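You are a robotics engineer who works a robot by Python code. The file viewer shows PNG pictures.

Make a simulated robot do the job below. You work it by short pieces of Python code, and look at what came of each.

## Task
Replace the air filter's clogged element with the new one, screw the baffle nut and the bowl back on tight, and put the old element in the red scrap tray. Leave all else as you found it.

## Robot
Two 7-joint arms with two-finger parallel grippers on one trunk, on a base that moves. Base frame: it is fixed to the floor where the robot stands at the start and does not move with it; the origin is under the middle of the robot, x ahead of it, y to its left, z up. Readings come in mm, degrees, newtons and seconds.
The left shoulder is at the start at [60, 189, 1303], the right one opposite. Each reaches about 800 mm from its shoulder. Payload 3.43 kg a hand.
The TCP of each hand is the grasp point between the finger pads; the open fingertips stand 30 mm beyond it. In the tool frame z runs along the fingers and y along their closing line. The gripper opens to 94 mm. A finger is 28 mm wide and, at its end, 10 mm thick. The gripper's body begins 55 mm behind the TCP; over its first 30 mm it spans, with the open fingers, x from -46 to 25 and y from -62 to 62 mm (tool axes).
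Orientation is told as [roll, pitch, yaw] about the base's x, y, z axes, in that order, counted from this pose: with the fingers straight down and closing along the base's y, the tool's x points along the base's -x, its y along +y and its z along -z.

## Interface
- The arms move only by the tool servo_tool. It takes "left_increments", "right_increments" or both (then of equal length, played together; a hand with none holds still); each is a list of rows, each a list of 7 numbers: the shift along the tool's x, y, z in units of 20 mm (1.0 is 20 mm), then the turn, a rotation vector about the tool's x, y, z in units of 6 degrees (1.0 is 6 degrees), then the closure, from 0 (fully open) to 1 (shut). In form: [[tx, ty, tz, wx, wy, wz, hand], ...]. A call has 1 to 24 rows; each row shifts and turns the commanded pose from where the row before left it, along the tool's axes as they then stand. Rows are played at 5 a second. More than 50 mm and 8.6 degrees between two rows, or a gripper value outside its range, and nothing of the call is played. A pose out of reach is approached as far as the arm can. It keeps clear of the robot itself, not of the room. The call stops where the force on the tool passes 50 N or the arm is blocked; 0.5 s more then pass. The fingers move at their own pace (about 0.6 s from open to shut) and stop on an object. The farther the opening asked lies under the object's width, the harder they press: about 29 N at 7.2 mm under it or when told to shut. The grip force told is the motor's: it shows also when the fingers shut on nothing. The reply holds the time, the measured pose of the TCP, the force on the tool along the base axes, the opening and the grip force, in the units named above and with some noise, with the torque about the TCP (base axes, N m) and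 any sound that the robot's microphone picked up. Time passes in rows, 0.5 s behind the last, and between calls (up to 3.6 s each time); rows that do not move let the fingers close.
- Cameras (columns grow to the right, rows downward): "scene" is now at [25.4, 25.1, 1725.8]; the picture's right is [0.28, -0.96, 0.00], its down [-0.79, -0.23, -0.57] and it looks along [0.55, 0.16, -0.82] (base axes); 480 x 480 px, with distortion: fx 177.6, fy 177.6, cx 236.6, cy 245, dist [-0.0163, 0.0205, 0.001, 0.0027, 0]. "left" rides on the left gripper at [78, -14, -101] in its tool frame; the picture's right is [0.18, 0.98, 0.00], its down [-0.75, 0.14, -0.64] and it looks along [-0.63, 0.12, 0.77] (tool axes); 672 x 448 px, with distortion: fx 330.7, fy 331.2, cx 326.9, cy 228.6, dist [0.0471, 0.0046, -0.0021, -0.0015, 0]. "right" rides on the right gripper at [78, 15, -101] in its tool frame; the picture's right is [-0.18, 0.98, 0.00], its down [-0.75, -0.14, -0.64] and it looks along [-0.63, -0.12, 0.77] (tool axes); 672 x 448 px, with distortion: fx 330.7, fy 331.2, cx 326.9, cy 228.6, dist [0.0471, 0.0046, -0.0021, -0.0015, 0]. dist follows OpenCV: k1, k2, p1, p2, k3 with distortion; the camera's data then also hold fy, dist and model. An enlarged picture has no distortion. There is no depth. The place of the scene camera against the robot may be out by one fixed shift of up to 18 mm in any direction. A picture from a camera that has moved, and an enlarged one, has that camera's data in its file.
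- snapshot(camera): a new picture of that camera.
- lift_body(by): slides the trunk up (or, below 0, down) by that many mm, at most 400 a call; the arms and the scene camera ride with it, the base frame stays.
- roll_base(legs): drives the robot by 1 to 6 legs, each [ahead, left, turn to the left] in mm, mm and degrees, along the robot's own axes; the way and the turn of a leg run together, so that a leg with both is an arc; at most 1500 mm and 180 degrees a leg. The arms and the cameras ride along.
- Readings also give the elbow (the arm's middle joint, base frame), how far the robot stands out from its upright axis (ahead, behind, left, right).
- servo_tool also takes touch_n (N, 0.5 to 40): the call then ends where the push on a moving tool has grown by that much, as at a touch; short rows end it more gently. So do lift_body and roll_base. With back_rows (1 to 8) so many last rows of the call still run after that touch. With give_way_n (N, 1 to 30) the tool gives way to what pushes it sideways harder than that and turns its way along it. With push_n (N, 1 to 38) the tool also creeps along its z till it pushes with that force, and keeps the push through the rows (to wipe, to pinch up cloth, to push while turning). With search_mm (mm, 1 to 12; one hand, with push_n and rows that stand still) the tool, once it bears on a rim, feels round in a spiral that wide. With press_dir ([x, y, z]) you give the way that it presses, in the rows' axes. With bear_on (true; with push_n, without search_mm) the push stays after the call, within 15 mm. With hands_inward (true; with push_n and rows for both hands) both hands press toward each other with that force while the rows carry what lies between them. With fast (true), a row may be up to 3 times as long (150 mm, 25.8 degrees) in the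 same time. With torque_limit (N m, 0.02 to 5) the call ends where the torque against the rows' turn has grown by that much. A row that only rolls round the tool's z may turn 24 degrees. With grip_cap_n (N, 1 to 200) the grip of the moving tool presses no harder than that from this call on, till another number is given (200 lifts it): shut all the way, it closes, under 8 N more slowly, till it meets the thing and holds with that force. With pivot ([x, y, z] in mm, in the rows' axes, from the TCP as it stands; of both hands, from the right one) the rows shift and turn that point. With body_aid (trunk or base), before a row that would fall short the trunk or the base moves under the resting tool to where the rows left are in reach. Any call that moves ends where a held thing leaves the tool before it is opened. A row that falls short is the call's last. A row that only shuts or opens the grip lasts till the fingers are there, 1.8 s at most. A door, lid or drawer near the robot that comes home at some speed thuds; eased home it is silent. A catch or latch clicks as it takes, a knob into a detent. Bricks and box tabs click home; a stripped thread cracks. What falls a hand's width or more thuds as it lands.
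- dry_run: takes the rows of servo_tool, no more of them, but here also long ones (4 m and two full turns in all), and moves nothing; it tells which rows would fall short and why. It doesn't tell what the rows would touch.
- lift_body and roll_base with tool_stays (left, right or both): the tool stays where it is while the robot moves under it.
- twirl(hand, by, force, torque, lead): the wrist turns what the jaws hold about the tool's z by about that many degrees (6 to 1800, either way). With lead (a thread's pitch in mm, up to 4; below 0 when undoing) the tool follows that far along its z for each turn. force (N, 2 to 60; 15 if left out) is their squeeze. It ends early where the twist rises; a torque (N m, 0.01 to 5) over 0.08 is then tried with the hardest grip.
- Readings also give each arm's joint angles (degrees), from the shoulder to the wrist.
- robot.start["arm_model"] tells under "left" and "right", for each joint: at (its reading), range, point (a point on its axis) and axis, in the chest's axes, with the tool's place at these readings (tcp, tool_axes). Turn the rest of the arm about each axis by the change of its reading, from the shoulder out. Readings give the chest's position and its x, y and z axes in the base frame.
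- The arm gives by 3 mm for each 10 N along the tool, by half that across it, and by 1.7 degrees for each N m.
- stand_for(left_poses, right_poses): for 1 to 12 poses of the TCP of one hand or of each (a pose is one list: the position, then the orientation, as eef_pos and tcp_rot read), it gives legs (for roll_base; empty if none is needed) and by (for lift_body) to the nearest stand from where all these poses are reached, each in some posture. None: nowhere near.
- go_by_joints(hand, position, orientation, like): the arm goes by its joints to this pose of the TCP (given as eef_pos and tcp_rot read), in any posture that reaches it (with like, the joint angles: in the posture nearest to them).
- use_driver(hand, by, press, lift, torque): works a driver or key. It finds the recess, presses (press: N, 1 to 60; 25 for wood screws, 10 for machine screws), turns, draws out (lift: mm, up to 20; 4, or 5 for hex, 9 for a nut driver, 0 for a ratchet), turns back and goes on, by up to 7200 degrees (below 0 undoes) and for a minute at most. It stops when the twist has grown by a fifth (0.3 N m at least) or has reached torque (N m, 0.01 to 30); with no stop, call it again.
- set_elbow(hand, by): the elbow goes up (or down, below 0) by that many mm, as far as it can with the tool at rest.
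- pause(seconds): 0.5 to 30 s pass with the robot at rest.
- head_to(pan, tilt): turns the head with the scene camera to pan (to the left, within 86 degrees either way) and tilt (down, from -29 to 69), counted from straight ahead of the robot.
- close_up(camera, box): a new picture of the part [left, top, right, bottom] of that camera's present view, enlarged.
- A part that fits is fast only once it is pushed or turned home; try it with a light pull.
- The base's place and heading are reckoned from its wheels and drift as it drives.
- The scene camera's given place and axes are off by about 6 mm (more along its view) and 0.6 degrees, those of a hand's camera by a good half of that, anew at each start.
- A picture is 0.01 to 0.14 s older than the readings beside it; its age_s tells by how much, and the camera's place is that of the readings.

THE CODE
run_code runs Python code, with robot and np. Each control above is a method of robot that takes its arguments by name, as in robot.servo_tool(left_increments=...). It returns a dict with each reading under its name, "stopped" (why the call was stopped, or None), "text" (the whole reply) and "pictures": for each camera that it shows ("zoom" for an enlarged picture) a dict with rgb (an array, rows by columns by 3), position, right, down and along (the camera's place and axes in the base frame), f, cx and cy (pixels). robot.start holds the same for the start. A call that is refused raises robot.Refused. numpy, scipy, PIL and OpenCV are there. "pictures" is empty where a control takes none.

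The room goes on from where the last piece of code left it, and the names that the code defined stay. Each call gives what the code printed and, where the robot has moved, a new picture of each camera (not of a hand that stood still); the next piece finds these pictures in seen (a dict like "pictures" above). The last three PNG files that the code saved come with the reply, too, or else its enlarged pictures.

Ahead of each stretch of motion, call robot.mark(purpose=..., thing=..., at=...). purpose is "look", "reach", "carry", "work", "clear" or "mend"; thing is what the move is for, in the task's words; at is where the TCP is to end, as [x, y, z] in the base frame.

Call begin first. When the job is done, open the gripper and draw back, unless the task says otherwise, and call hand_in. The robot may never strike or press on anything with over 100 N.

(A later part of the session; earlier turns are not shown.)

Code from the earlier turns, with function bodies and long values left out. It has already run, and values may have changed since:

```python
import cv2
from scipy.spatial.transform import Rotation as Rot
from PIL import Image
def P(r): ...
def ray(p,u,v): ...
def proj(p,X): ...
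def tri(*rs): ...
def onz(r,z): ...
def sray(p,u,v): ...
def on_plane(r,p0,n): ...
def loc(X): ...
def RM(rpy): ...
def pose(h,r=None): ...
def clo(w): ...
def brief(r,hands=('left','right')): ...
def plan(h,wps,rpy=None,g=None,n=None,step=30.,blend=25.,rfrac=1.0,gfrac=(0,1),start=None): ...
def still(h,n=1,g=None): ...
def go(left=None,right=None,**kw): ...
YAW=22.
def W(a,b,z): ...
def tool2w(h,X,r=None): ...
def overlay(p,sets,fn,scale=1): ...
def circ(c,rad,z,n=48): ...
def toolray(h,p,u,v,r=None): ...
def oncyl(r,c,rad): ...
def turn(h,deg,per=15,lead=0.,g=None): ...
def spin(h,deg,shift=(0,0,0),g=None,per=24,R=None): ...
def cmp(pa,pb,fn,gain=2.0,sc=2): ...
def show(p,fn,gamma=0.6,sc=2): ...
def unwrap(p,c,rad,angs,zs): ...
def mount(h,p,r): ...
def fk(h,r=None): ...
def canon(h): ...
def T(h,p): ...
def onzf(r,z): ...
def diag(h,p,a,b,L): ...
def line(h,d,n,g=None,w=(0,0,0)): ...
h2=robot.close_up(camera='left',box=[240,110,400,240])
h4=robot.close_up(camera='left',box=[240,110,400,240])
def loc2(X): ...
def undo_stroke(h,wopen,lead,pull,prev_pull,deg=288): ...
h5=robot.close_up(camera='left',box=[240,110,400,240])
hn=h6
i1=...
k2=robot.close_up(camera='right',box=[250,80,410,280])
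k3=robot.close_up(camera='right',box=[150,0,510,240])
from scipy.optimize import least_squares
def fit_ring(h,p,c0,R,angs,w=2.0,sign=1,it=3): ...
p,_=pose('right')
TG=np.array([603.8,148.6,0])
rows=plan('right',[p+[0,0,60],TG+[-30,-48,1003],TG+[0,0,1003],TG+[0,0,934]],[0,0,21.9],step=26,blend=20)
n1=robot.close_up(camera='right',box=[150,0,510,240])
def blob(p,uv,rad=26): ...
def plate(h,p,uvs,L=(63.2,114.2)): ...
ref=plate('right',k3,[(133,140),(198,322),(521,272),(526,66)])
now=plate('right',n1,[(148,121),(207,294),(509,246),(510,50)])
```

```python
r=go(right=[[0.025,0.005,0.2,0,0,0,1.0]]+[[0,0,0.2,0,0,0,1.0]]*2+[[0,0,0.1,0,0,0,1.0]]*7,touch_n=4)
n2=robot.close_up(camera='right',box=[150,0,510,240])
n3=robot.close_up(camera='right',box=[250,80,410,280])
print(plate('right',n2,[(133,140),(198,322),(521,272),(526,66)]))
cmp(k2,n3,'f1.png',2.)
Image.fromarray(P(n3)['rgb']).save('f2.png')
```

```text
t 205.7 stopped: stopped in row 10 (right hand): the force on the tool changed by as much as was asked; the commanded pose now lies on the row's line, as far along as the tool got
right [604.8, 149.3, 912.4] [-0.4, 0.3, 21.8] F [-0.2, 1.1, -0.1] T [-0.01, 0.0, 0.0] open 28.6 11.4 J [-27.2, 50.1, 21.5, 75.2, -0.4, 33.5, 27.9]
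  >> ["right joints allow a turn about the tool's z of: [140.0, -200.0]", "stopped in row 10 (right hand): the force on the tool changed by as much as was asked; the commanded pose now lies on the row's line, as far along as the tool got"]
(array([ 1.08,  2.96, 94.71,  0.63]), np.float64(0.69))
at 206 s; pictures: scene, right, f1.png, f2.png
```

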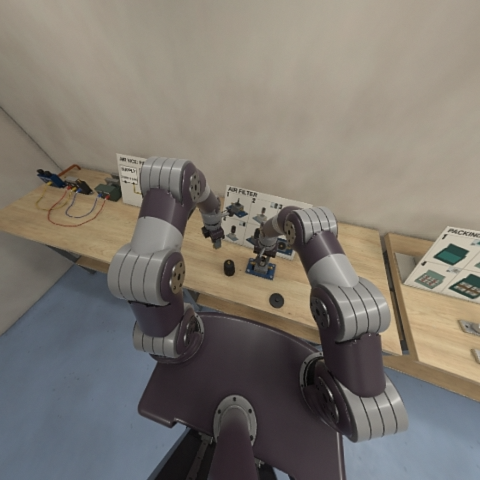

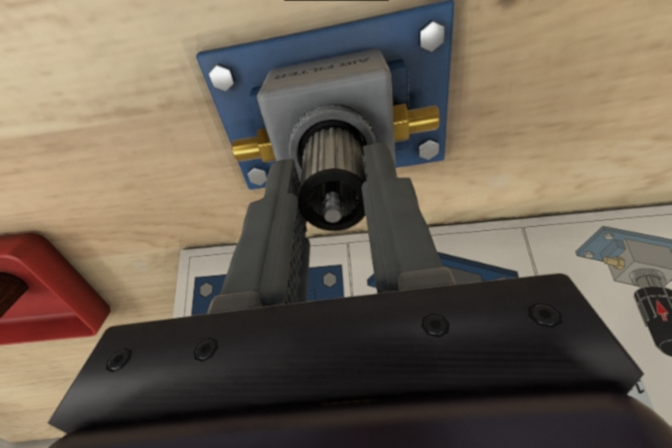

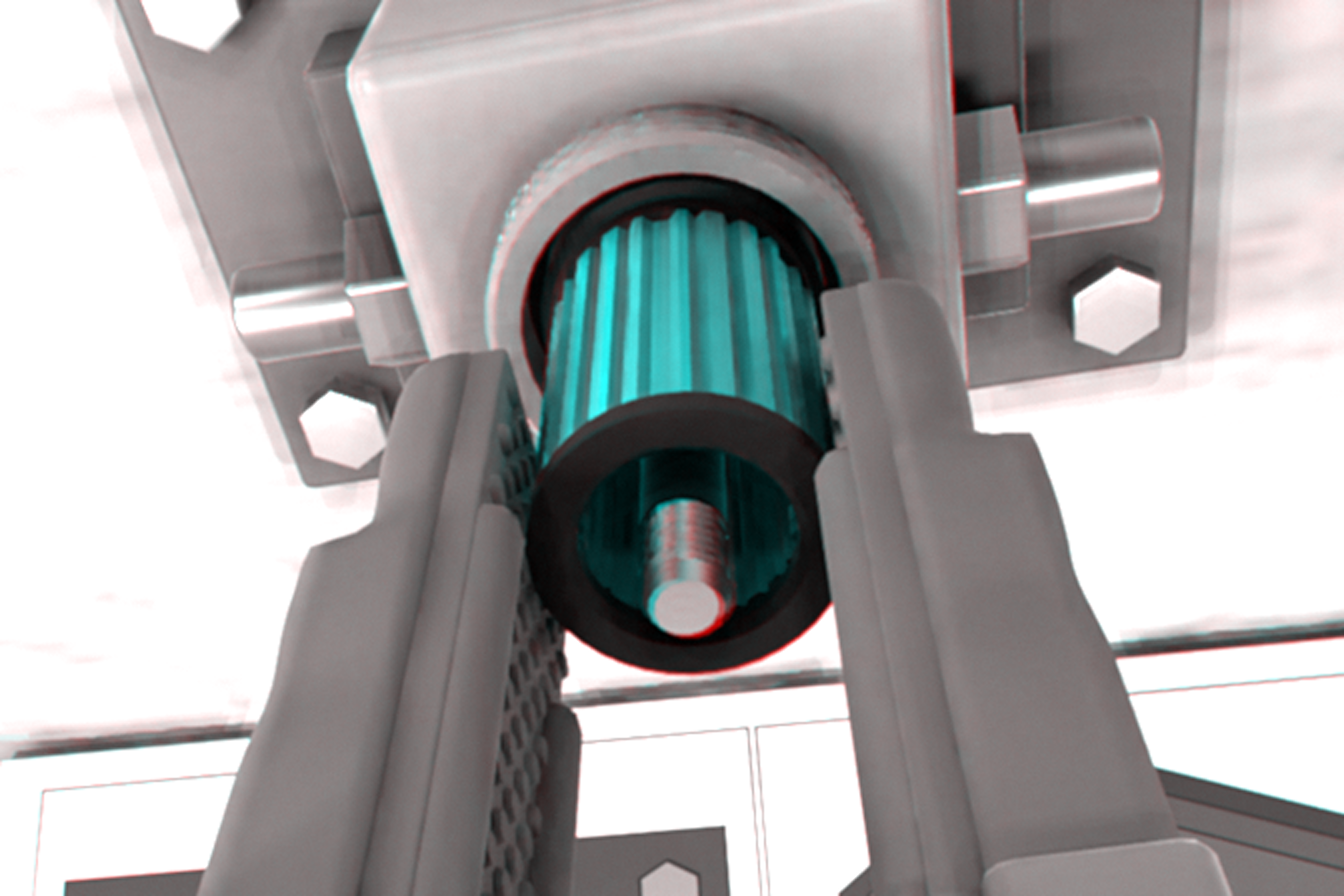

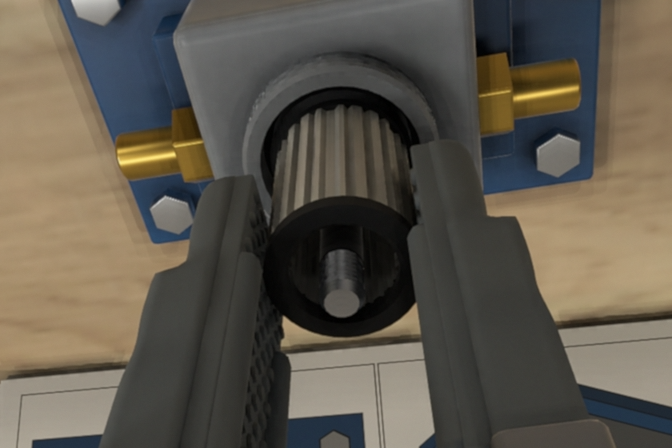

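```python
robot.mark(purpose='clear',thing='new element',at=list(W(-70,-245,1020)))
r=go(right=still('right',2,clo(46)))
n4=robot.close_up(camera='right',box=[250,80,410,280])
p,_=pose('right')
Rr=plan('right',[p+[0,0,85],W(-70,-245,1020)],[0,0,YAW],g=0.,gfrac=(0.4,1),n=12,blend=25)
NT=np.array([603.0,148.7,0])
Lr=still('left',7)+plan('left',[NT+[0,0,1000],NT+[0,0,962]],[0.1,0.15,157.2],n=12,blend=22)
print(robot.dry_run(left_increments=Lr,right_increments=Rr+[[0,0,0,0,0,0,0.]]*7)['text'])
robot.mark(purpose='carry',thing='baffle nut',at=list(NT+[0,0,950]))
r=go(Lr,Rr)
o1=robot.close_up(camera='left',box=[240,80,400,240])
o2=robot.close_up(camera='scene',box=[243,238,283,278])
cmp(hn,o1,'f1.png',1.8)
Image.fromarray(P(o1)['rgb']).save('f2.png');Image.fromarray(P(o2)['rgb']).save('f3.png')
```

```text
t 207.0 stopped: None
right [604.4, 148.8, 912.7] [-0.4, 0.3, 21.8] F [0.4, -0.8, 0.0] T [0.0, 0.0, 0.03] open 45.6 0.0 J [-27.2, 50.0, 21.6, 75.3, -0.4, 33.4, 28.0]
  >> ["right joints allow a turn about the tool's z of: [140.0, -200.0]"]
every row is in reach
t 211.7 stopped: None
left [603.8, 147.1, 961.5] [0.2, 0.2, 157.2] F [0.4, 0.2, 0.1] T [-0.02, -0.03, -0.01] open 26.4 29.0 J [-22.4, 36.1, 30.5, 77.5, 0.4, 35.7, 157.0]
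right [629.7, -107.5, 1019.9] [0.1, 0.1, 21.9] F [-0.2, 0.6, 0.3] T [0.03, -0.04, -0.01] open 94.5 0.0 J [6.1, 15.9, 28.7, 107.5, 0.1, 27.9, -5.9]
  >> ["left joints allow a turn about the tool's z of: [330.0, -10.0]", "right joints allow a turn about the tool's z of: [170.0, -160.0]"]
at 212 s; pictures: scene, right, left, f1.png, f2.png, f3.png
```

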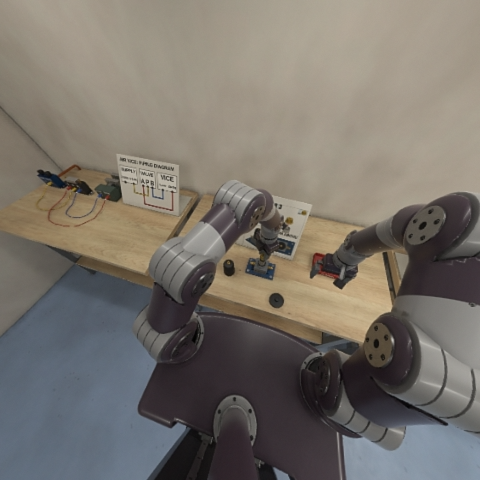

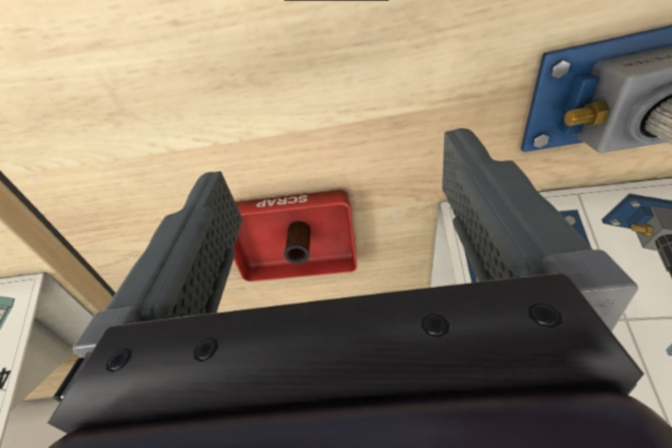

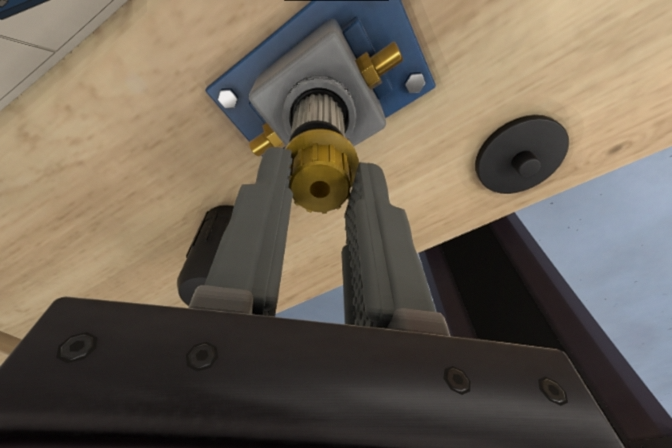

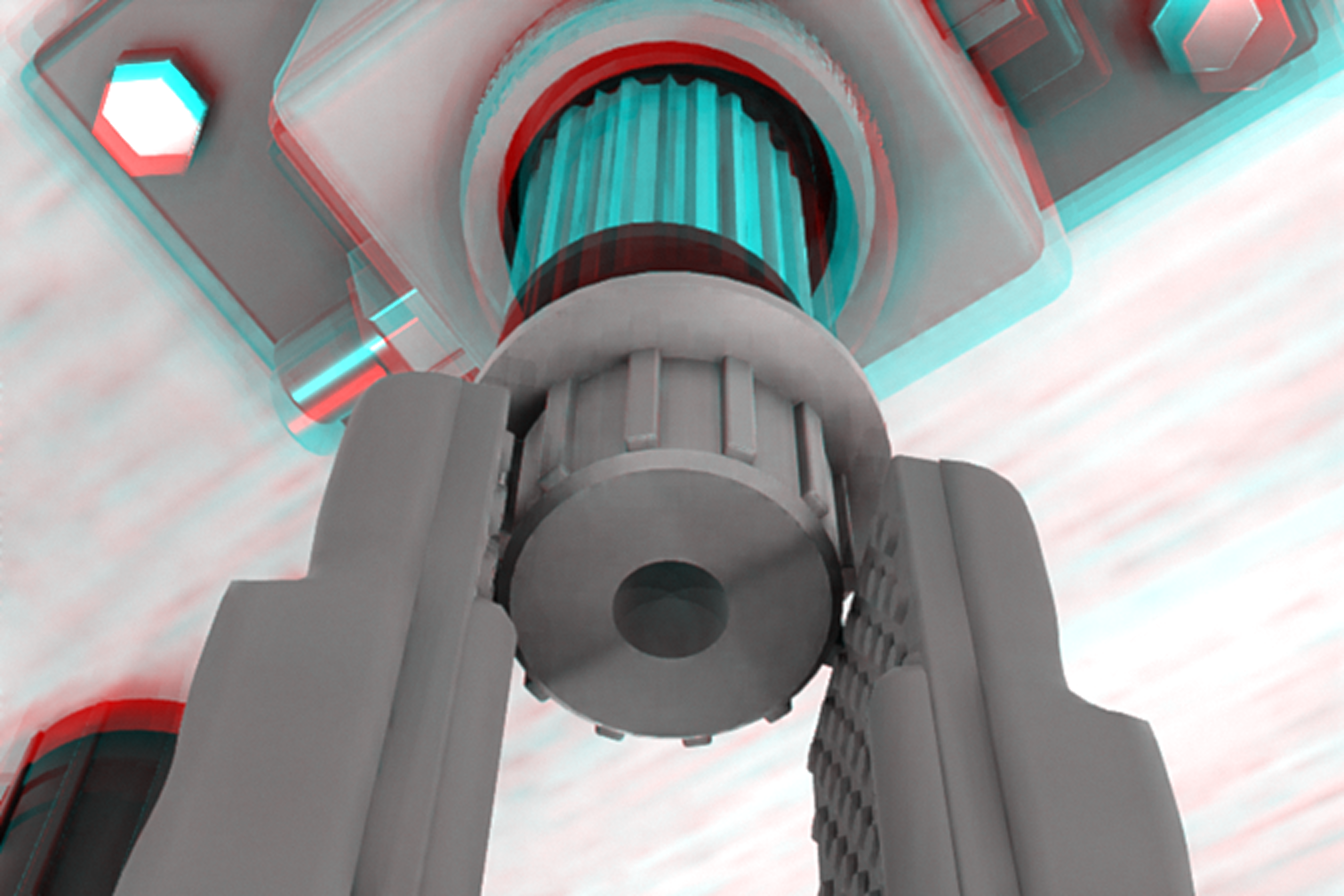

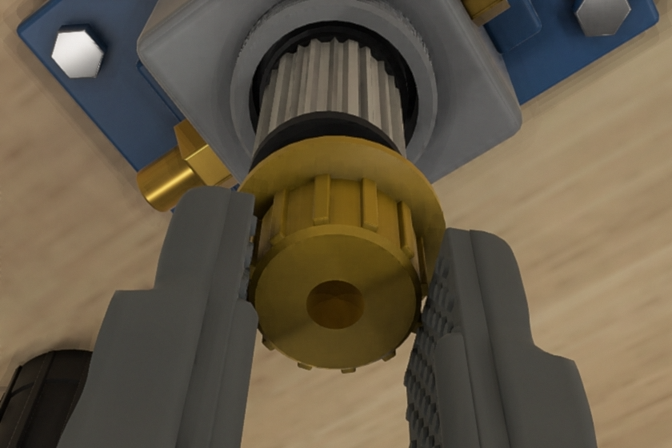

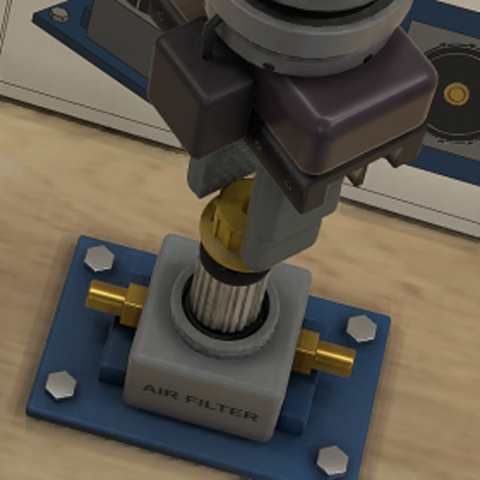

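```python
LD=np.hypot(63.2,114.2)
o3=robot.close_up(camera='left',box=[180,0,480,200])
print('off ',diag('left',hn,(74.5,61.5),(618,21),LD))
print('now ',diag('left',o1,(77.5,52),(602.5,12),LD))
def neck(p,z0):
    return fit_ring('left',p,[1,-3,z0],16.5,np.arange(-75,76,5),w=2.5,it=4)
for nm,p,z0 in [('hn',hn,84),('now',o1,94),('h4',h4,77),('h2',h2,77)]:
    try: print(nm,neck(p,z0))
    except Exception as e: print(nm,e)
c,_=neck(o1,94); overlay(T('left',o1),[(circ(c,16.5,c[2]),(255,0,0))],'f1.png',2)
c,_=neck(hn,84); overlay(T('left',hn),[(circ(c,16.5,c[2]),(255,0,0))],'f2.png',2)
```

```text
off  [  2.46  -3.   128.6 ]
now  [  1.31  -4.41 138.07]
hn (array([ 7.5 , -3.74, 68.31]), np.float64(0.018))
now (array([ 6.16, -4.96, 77.99]), np.float64(0.023))
h4 (array([18.71, -5.65, 13.65]), np.float64(0.369))
h2 (array([17.2 , -5.7 , 18.06]), np.float64(0.455))
at 212 s; pictures: f1.png, f2.png
```

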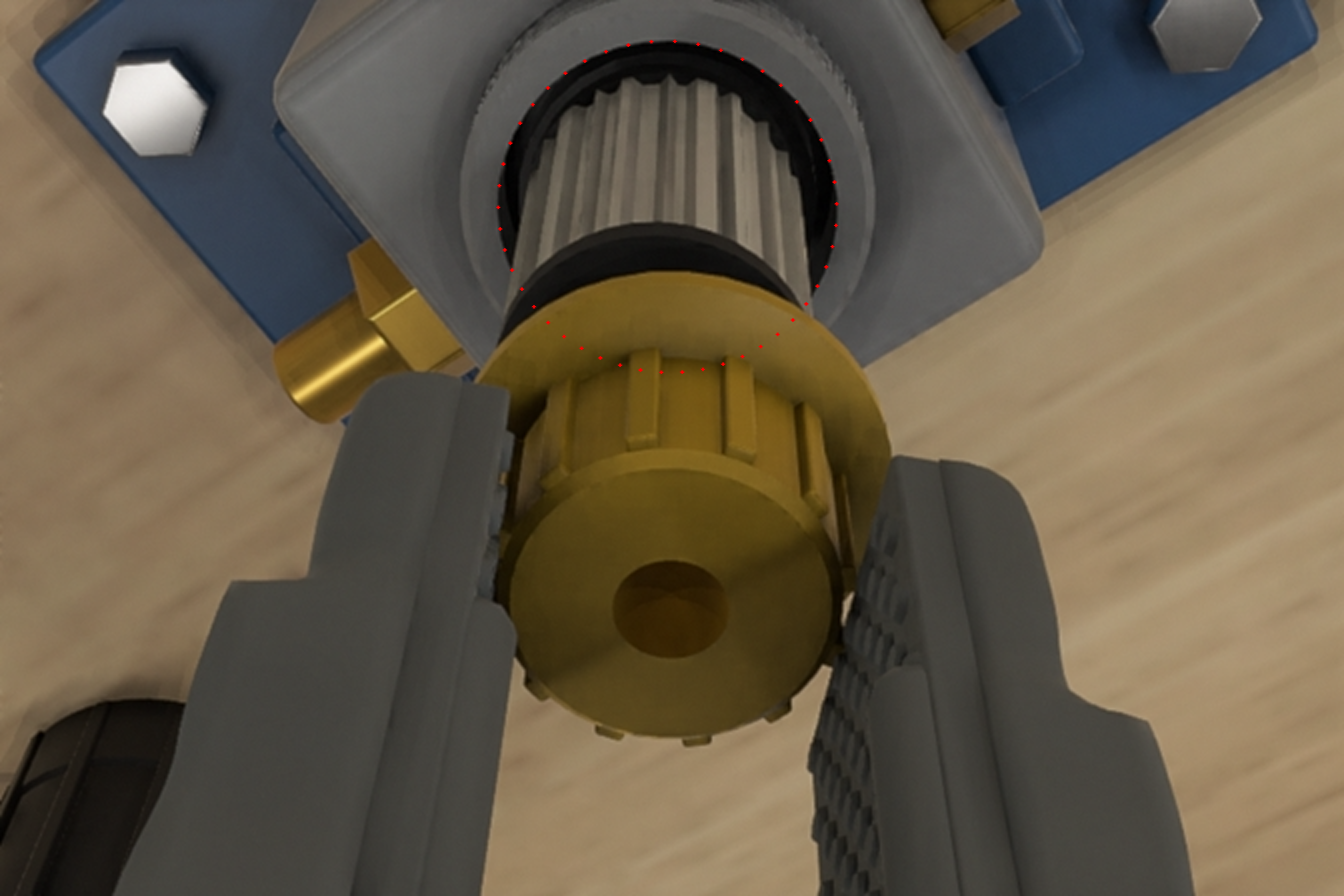

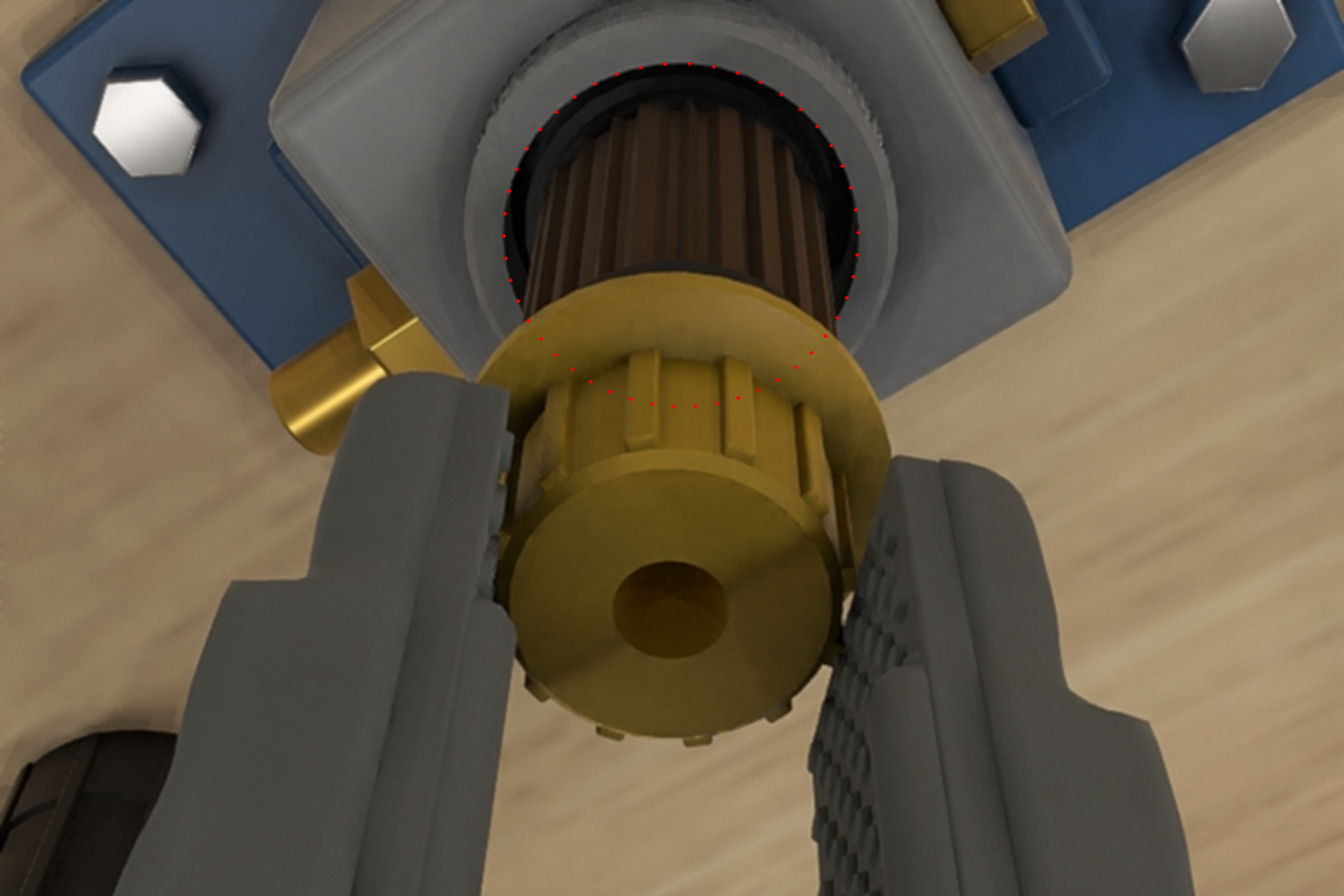

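```python
r=go([[-0.06,-0.065,0.15,0,0,0,1.0],[0,0,0.15,0,0,0,1.0]]+[[0,0,0.075,0,0,0,1.0]]*9,touch_n=3)
o4=robot.close_up(camera='left',box=[240,80,400,240])
o5=robot.close_up(camera='left',box=[180,0,480,200])
print(neck(o4,68))
```

```text
t 213.4 stopped: stopped in row 6 (left hand): the force on the tool changed by as much as was asked; the commanded pose now lies on the row's line, as far along as the tool got
left [602.3, 149.4, 953.9] [0.2, 0.2, 157.2] F [0.7, -1.2, 0.6] T [0.01, 0.02, 0.01] open 26.4 28.7 J [-22.1, 36.9, 31.0, 77.3, 0.4, 34.6, 156.7]
  >> ["left joints allow a turn about the tool's z of: [330.0, -10.0]", "stopped in row 6 (left hand): the force on the tool changed by as much as was asked; the commanded pose now lies on the row's line, as far along as the tool got"]
(array([  60.71,  -13.34, -101.  ]), np.float64(0.798))
at 213 s; pictures: scene, left, 173_zoom.png, 174_zoom.png
```

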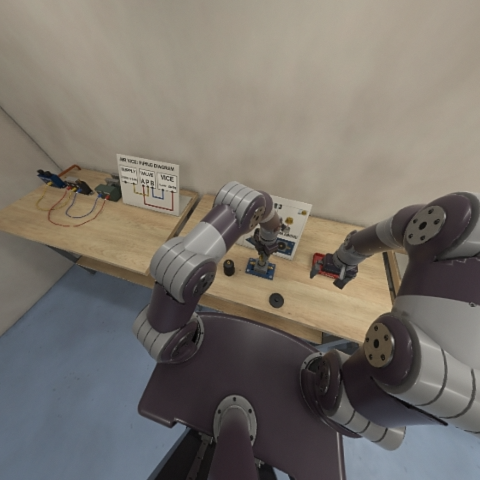

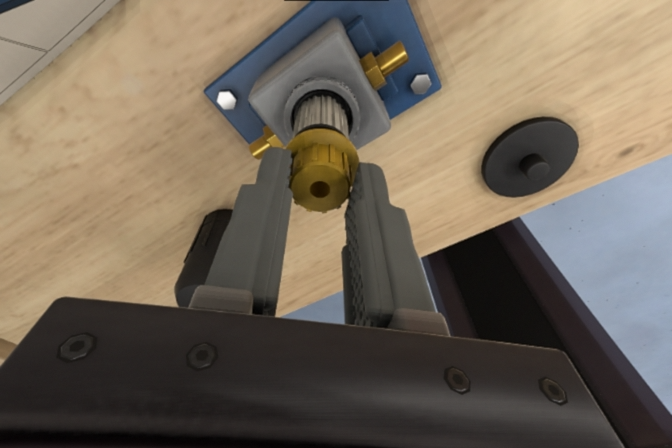

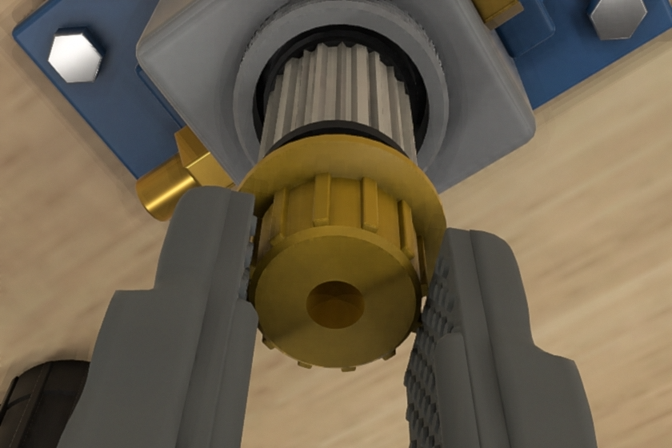

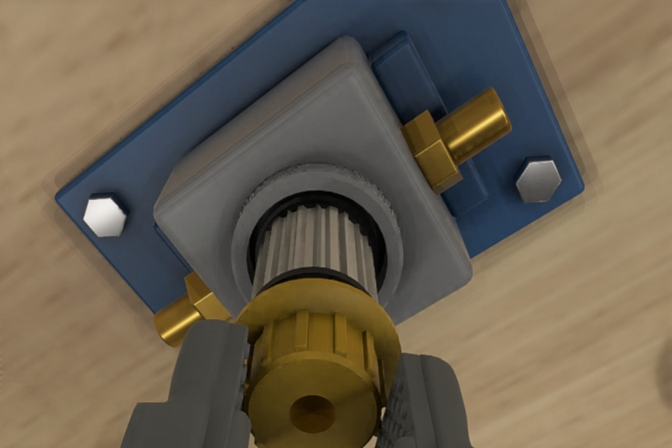

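```python
def neck(p,c0): return fit_ring('left',p,c0,16.5,np.arange(-75,76,5),w=1.8,it=4)
print('now',neck(o4,[7.8,-3.7,69]),diag('left',o4,(75,57),(617,16),LD))
print('off',neck(hn,[7.5,-3.7,68]))
cmp(hn,o4,'f1.png',1.8)
for nm,p in (('h4',h4),('h5',h5),('h2',h2)):
    print(nm,fit_ring('left',p,[7.5,-3.7,62],16.5,np.r_[np.arange(-100,-55,3),np.arange(55,100,3)],w=1.5,it=4))
print('nut top hole',[onzf(ray(T('left',p),*uv),17).round(2) for p,uv in ((h2,(334,284)),(h5,(335,278)),(hn,(335,304.5)))])
```

```text
now (array([ 8.1 , -3.77, 70.47]), np.float64(0.024)) [  3.1   -3.19 129.95]
off (array([ 7.48, -3.73, 68.36]), np.float64(0.019))
h4 (array([ 6.22, -3.61, 61.52]), np.float64(0.026))
h5 (array([ 6.64, -3.57, 63.06]), np.float64(0.035))
h2 (array([ 6.26, -3.61, 61.32]), np.float64(0.022))
nut top hole [array([-0.94, -2.5 , 17.  ]), array([-0.06, -2.53, 17.  ]), array([ 0.78, -2.69, 17.  ])]
at 213 s; pictures: f1.png
```

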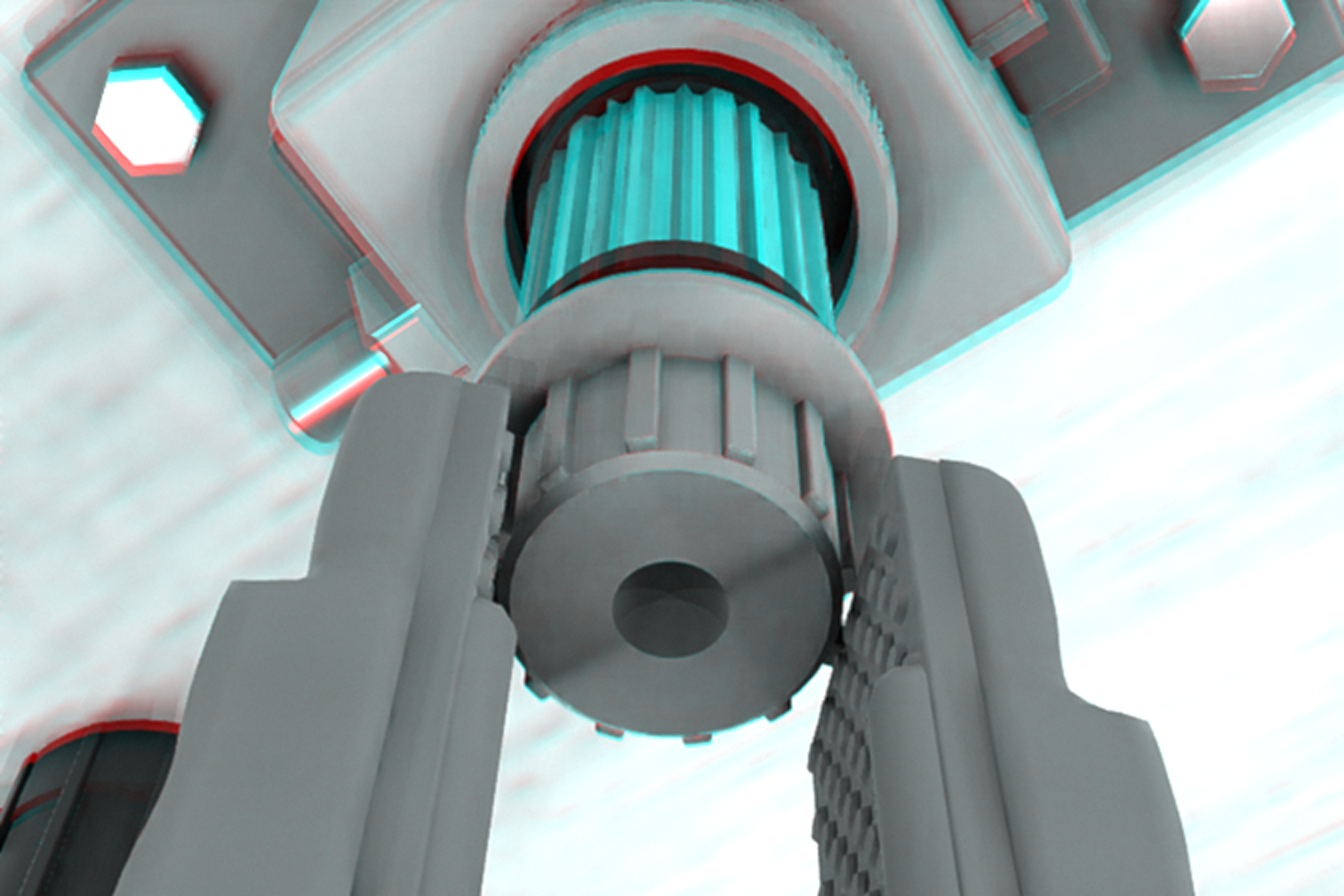

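```python
r=go([[0.04,0,-0.02,0,0,0,1.0]]+[[0,0,0.06,0,0,0,1.0]]*8,touch_n=3)
o6=robot.close_up(camera='left',box=[240,80,400,240])
print('now',neck(o6,[7.4,-3.7,67]))
cmp(hn,o6,'f1.png',1.8)
```

```text
t 215.3 stopped: stopped in row 7 (left hand): the force on the tool changed by as much as was asked; the commanded pose now lies on the row's line, as far along as the tool got
left [603.4, 148.7, 949.9] [0.2, 0.2, 157.2] F [-2.1, -2.8, 0.3] T [0.01, -0.03, 0.01] open 26.3 29.6 J [-22.1, 37.6, 30.9, 76.7, 0.4, 34.5, 156.8]
  >> ["left joints allow a turn about the tool's z of: [330.0, -10.0]", "stopped in row 7 (left hand): the force on the tool changed by as much as was asked; the commanded pose now lies on the row's line, as far along as the tool got"]
now (array([ 6.9 , -3.73, 66.76]), np.float64(0.02))
at 215 s; pictures: scene, left, f1.png
```

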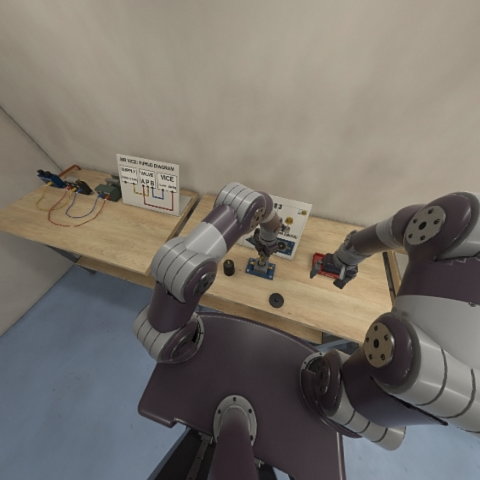

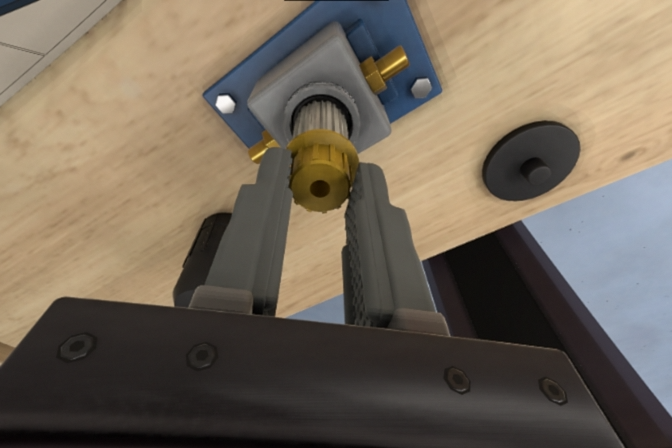

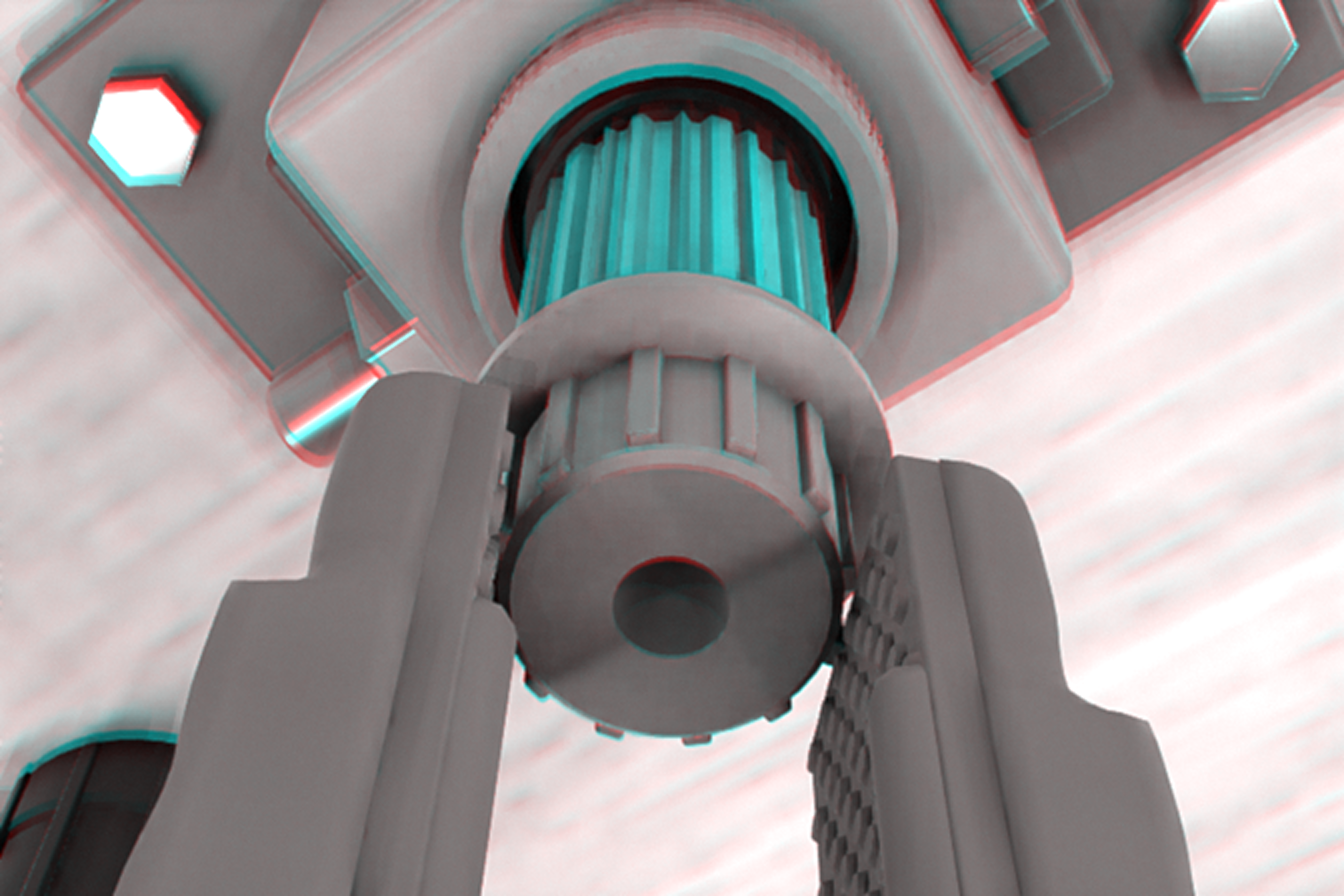

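```python
robot.mark(purpose='work',thing='baffle nut',at=list(W(0,0,945)))
r=go([[0,0,0.05,0,0,0,1.0]]+turn('left',48,12,1.5)+turn('left',240,24,1.5)+still('left',2),torque_limit=0.3)
nut_on=288
if not r['stopped']:
    r=go([[0,0,-0.12,0,0,0,1.0]]+still('left',2))
o7=robot.close_up(camera='left',box=[240,80,400,240])
print('now',neck(o7,[6.9,-3.7,65.5]))
```

```text
t 218.8 stopped: None
left [603.1, 147.6, 949.3] [-0.1, -0.3, -130.7] F [-1.5, -3.8, 3.0] T [-0.05, 0.04, 0.08] open 26.3 29.2 J [-22.2, 38.1, 30.8, 76.3, 0.3, 35.0, -130.9]
  >> ["left joints allow a turn about the tool's z of: [40.0, -300.0]"]
t 219.5 stopped: None
left [603.1, 147.6, 949.3] [0.0, -0.2, -130.7] F [2.0, -3.0, -0.3] T [-0.03, -0.01, 0.01] open 26.3 28.8 J [-22.2, 37.8, 30.9, 76.6, 0.3, 34.7, -130.8]
  >> ["left joints allow a turn about the tool's z of: [40.0, -300.0]"]
now (array([ 7.27, -3.52, 65.77]), np.float64(0.022))
at 220 s; pictures: scene, left, 181_zoom.png
```

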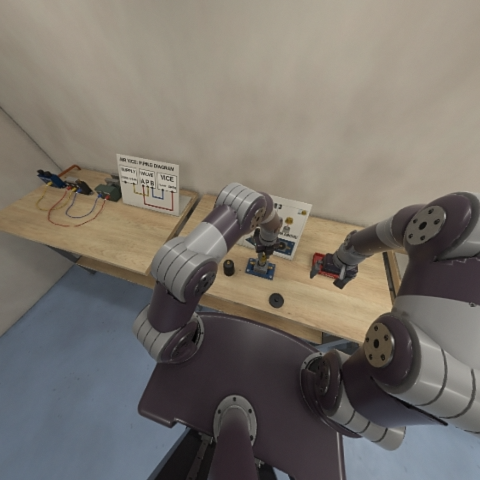

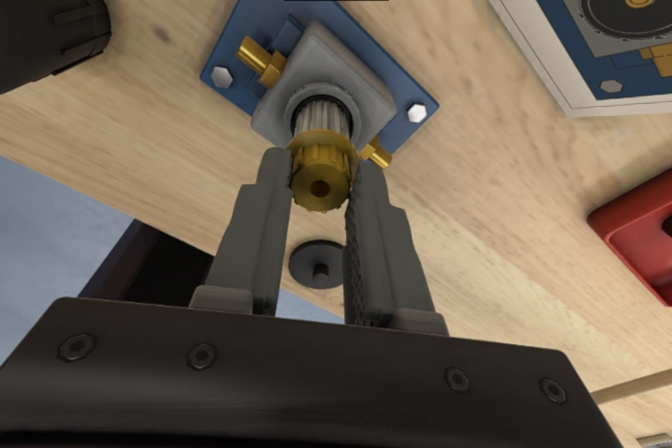

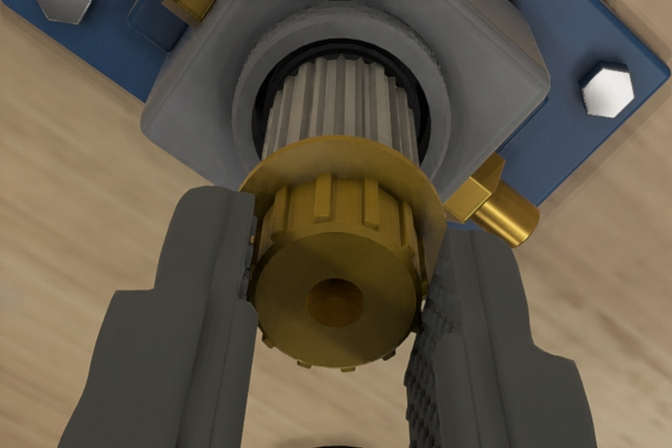

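```python
def do_stroke(h,wopen,lead,back,deg,tl,dz=0.,shift=(0,0,0),per=24):
    g=clo(wopen)
    rows=still(h,1,g)+spin(h,-back,shift=np.array(shift,float)+[0,0,-dz],g=g)+still(h,2,1.0)
    r=go(**{h:rows}); y0=r[h+'_tcp_rot'][2]
    r=go(**{h:turn(h,deg,per,lead)+still(h,2)},torque_limit=tl)
    return r,(y0-r[h+'_tcp_rot'][2])%360
r,a=do_stroke('left',36,1.5,288,288,0.25,dz=1.2,shift=(0,-0.6,0)); nut_on+=a; print(nut_on)
o8=robot.close_up(camera='left',box=[240,80,400,240]); print('neck',neck(o8,[6.9,-3.7,64.5]))
if not r['stopped']:
    r,a=do_stroke('left',36,1.5,288,288,0.25); nut_on+=a; print(nut_on)
    o9=robot.close_up(camera='left',box=[240,80,400,240]); print('neck',neck(o9,[6.9,-3.7,63.5]))
```

```text
t 223.5 stopped: None
left [602.9, 148.1, 948.8] [0.3, 0.1, 157.4] F [0.3, -2.6, -0.1] T [-0.03, 0.02, 0.04] open 26.9 29.0 J [-22.1, 37.9, 30.9, 76.6, 0.6, 34.5, 156.8]
  >> ["left joints allow a turn about the tool's z of: [330.0, -10.0]"]
t 226.6 stopped: None
left [604.1, 147.6, 946.4] [0.2, -0.3, -130.9] F [-2.4, -2.4, 0.3] T [-0.03, -0.02, 0.03] open 26.9 29.0 J [-22.2, 38.2, 30.8, 76.5, 0.4, 34.6, -131.3]
  >> ["left joints allow a turn about the tool's z of: [40.0, -300.0]"]
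576.3
neck (array([ 7.47, -3.73, 63.62]), np.float64(0.021))
t 230.5 stopped: None
left [603.9, 148.1, 946.5] [0.3, -0.2, 157.1] F [-1.7, -1.3, -0.4] T [-0.08, 0.01, -0.02] open 26.6 28.8 J [-22.2, 38.3, 30.6, 76.5, 0.2, 34.7, 157.1]
  >> ["left joints allow a turn about the tool's z of: [330.0, -10.0]"]
t 233.4 stopped: None
left [603.1, 147.7, 946.5] [0.1, -0.2, -131.2] F [-1.5, -2.2, 2.8] T [-0.04, -0.04, -0.01] open 26.6 28.8 J [-22.2, 38.4, 30.6, 76.6, 0.4, 34.3, -131.4]
  >> ["left joints allow a turn about the tool's z of: [40.0, -300.0]"]
864.5999999999999
neck (array([ 7.54, -3.72, 63.16]), np.float64(0.02))
at 233 s; pictures: scene, 185_zoom.png, 188_zoom.png
```

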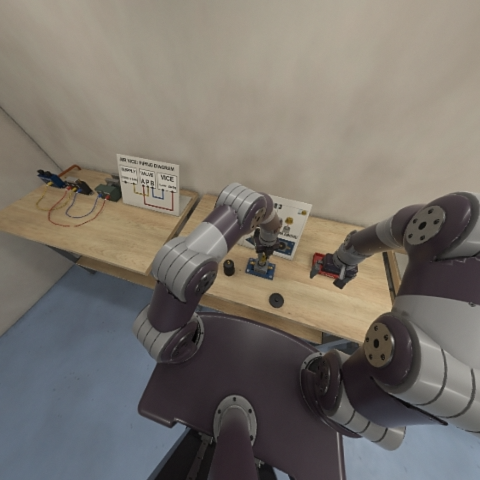

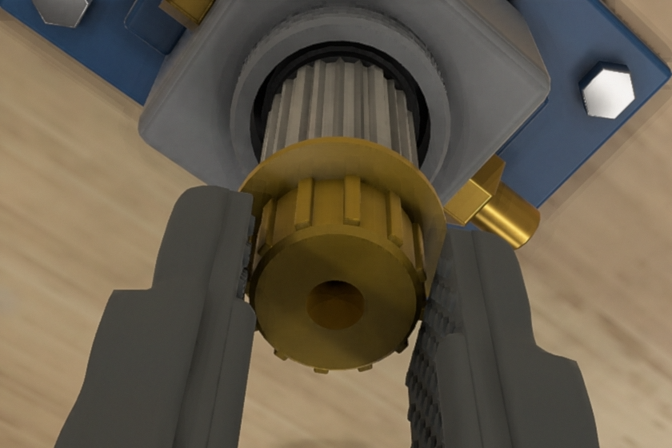

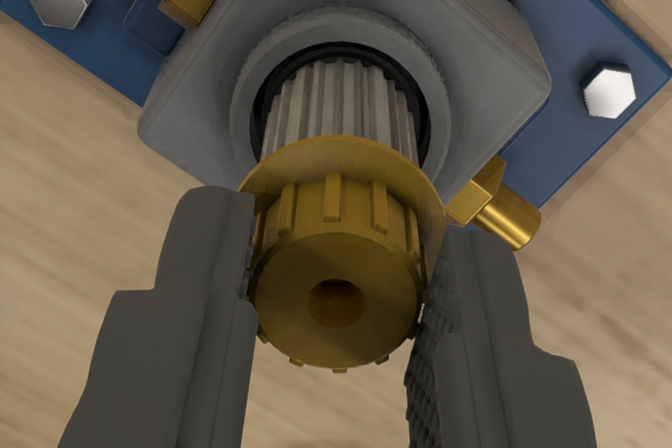

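```python
r,a=do_stroke('left',36,1.25,288,286,0.25,shift=(-0.3,-0.3,0),per=13); nut_on+=a; print(nut_on)
o10=robot.close_up(camera='left',box=[240,80,400,240]); print('neck',neck(o10,[6.9,-3.7,62.5]))
```

```text
t 237.4 stopped: None
left [603.9, 148.7, 945.7] [0.3, -0.1, 156.9] F [-0.6, -2.4, -0.1] T [0.01, -0.01, -0.01] open 26.7 29.2 J [-22.1, 38.7, 30.3, 76.6, 0.5, 34.4, 156.5]
  >> ["left joints allow a turn about the tool's z of: [330.0, -10.0]"]
t 242.3 stopped: stopped in row 20 (left hand): the torque grew by the amount asked; the commanded pose is now the measured one
left [603.3, 147.0, 946.0] [0.0, 0.0, -89.6] F [0.8, -1.2, 0.1] T [-0.05, -0.01, -0.12] open 26.5 28.5 J [-22.3, 38.6, 30.4, 76.8, 0.0, 34.0, -89.4]
  >> ["left joints allow a turn about the tool's z of: [80.0, -260.0]", 'stopped in row 20 (left hand): the torque grew by the amount asked; the commanded pose is now the measured one']
1111.1
neck (array([ 7.18, -3.63, 61.62]), np.float64(0.019))
at 242 s; pictures: scene, left, 192_zoom.png
```

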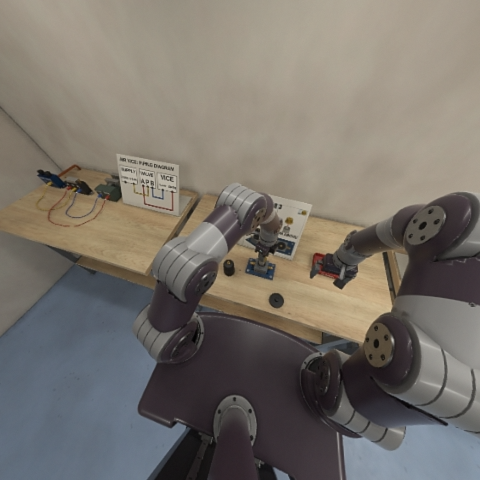

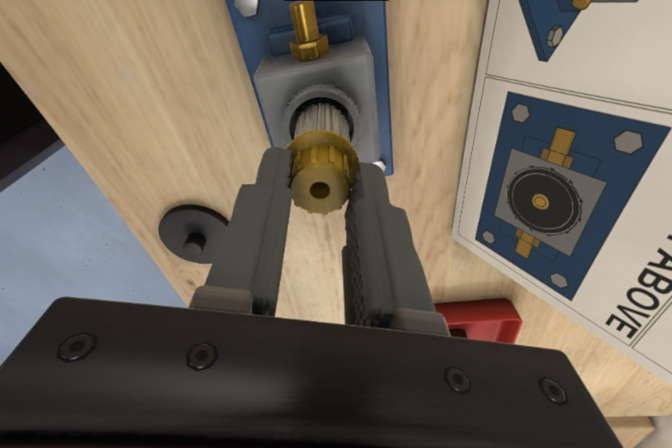

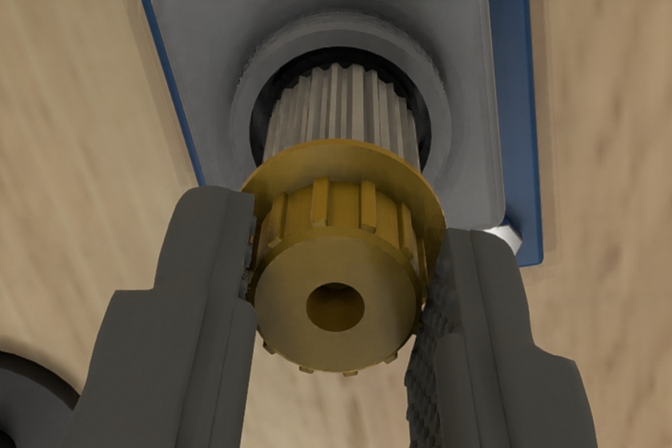

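```python
for i in range(5):
    r=go(turn('left',4,2,0)+still('left',2),torque_limit=0.6)
    if r['stopped'] or r['left_ft_torque'][2]>0.42: break
o11=robot.close_up(camera='left',box=[240,80,400,240])
```

```text
t 243.6 stopped: None
left [603.3, 147.0, 946.0] [0.0, 0.0, -92.7] F [1.1, 0.7, -0.1] T [0.0, 0.03, 0.11] open 26.5 29.2 J [-22.4, 38.6, 30.4, 76.8, 0.0, 34.1, -92.7]
  >> ["left joints allow a turn about the tool's z of: [80.0, -260.0]"]
t 244.5 stopped: None
left [603.3, 147.0, 946.0] [0.1, 0.0, -96.6] F [-0.7, 0.0, 1.1] T [0.02, 0.0, 0.23] open 26.5 28.7 J [-22.3, 38.6, 30.4, 76.8, 0.0, 34.0, -96.5]
  >> ["left joints allow a turn about the tool's z of: [70.0, -270.0]"]
t 245.4 stopped: None
left [603.2, 147.0, 946.0] [0.0, 0.1, -100.9] F [0.5, 0.6, 0.2] T [0.01, 0.05, 0.22] open 26.5 28.7 J [-22.3, 38.5, 30.5, 76.9, 0.0, 34.0, -100.7]
  >> ["left joints allow a turn about the tool's z of: [70.0, -270.0]"]
t 246.3 stopped: None
left [603.2, 147.1, 946.0] [0.0, 0.0, -104.7] F [0.7, 1.1, 1.0] T [-0.05, -0.06, 0.23] open 26.6 29.0 J [-22.3, 38.5, 30.5, 76.9, 0.1, 34.0, -104.6]
  >> ["left joints allow a turn about the tool's z of: [60.0, -270.0]"]
t 247.2 stopped: None
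left [603.2, 147.1, 946.0] [0.0, 0.0, -108.7] F [0.9, 1.3, -0.5] T [0.01, -0.06, 0.32] open 26.6 28.8 J [-22.3, 38.6, 30.4, 76.8, 0.1, 34.1, -108.6]
  >> ["left joints allow a turn about the tool's z of: [60.0, -280.0]"]
at 247 s; pictures: scene, left, 199_zoom.png
```

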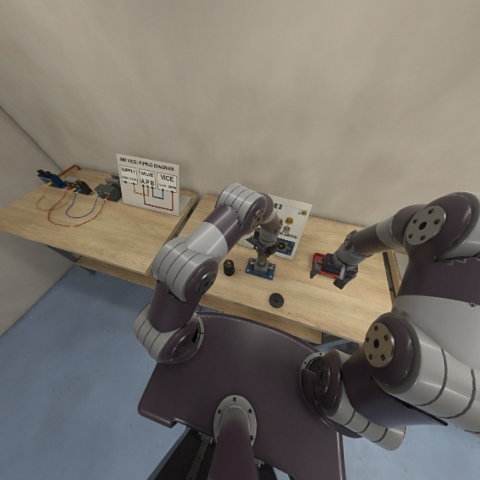

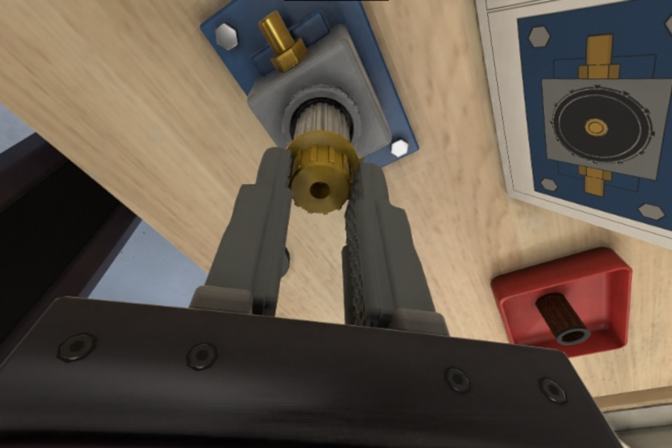

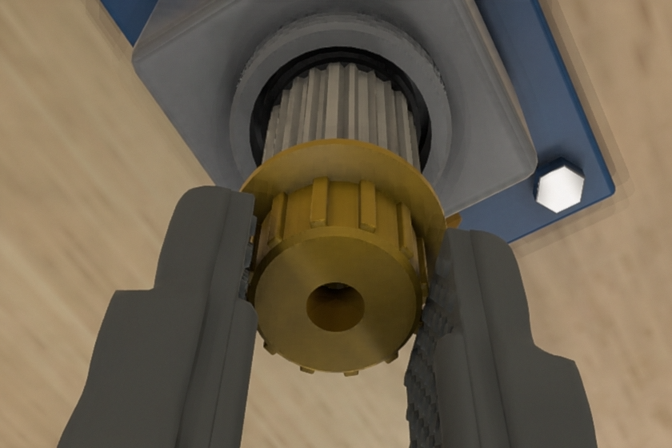

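```python
for i in range(4):
    r=go(turn('left',6,2,0)+still('left',2),torque_limit=0.25)
    if r['stopped'] or r['left_ft_torque'][2]>0.47: break
o12=robot.close_up(camera='left',box=[240,80,400,240])
```

```text
t 248.3 stopped: None
left [603.2, 147.1, 946.0] [0.0, 0.0, -114.6] F [1.1, -0.4, -0.1] T [0.01, -0.05, 0.27] open 26.8 28.8 J [-22.4, 38.5, 30.5, 76.9, 0.0, 34.0, -114.4]
  >> ["left joints allow a turn about the tool's z of: [50.0, -280.0]"]
t 249.4 stopped: None
left [603.1, 146.9, 946.0] [-0.2, 0.0, -120.7] F [1.3, -0.1, 0.5] T [-0.03, -0.08, 0.26] open 26.9 28.5 J [-22.4, 38.6, 30.4, 76.8, 0.0, 34.1, -120.5]
  >> ["left joints allow a turn about the tool's z of: [50.0, -290.0]"]
t 250.5 stopped: None
left [603.0, 146.8, 946.0] [-0.2, -0.1, -126.8] F [1.3, -0.9, -0.4] T [-0.01, -0.06, 0.17] open 26.8 28.9 J [-22.4, 38.6, 30.4, 76.8, 0.0, 34.2, -126.6]
  >> ["left joints allow a turn about the tool's z of: [40.0, -300.0]"]
t 251.6 stopped: None
left [603.1, 147.0, 946.1] [0.0, 0.3, -133.0] F [0.1, -0.2, 0.5] T [0.0, 0.04, 0.1] open 26.6 29.1 J [-22.5, 38.4, 30.5, 77.0, -0.5, 33.8, -132.3]
  >> ["left joints allow a turn about the tool's z of: [40.0, -300.0]"]
at 252 s; pictures: scene, left, 205_zoom.png
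```

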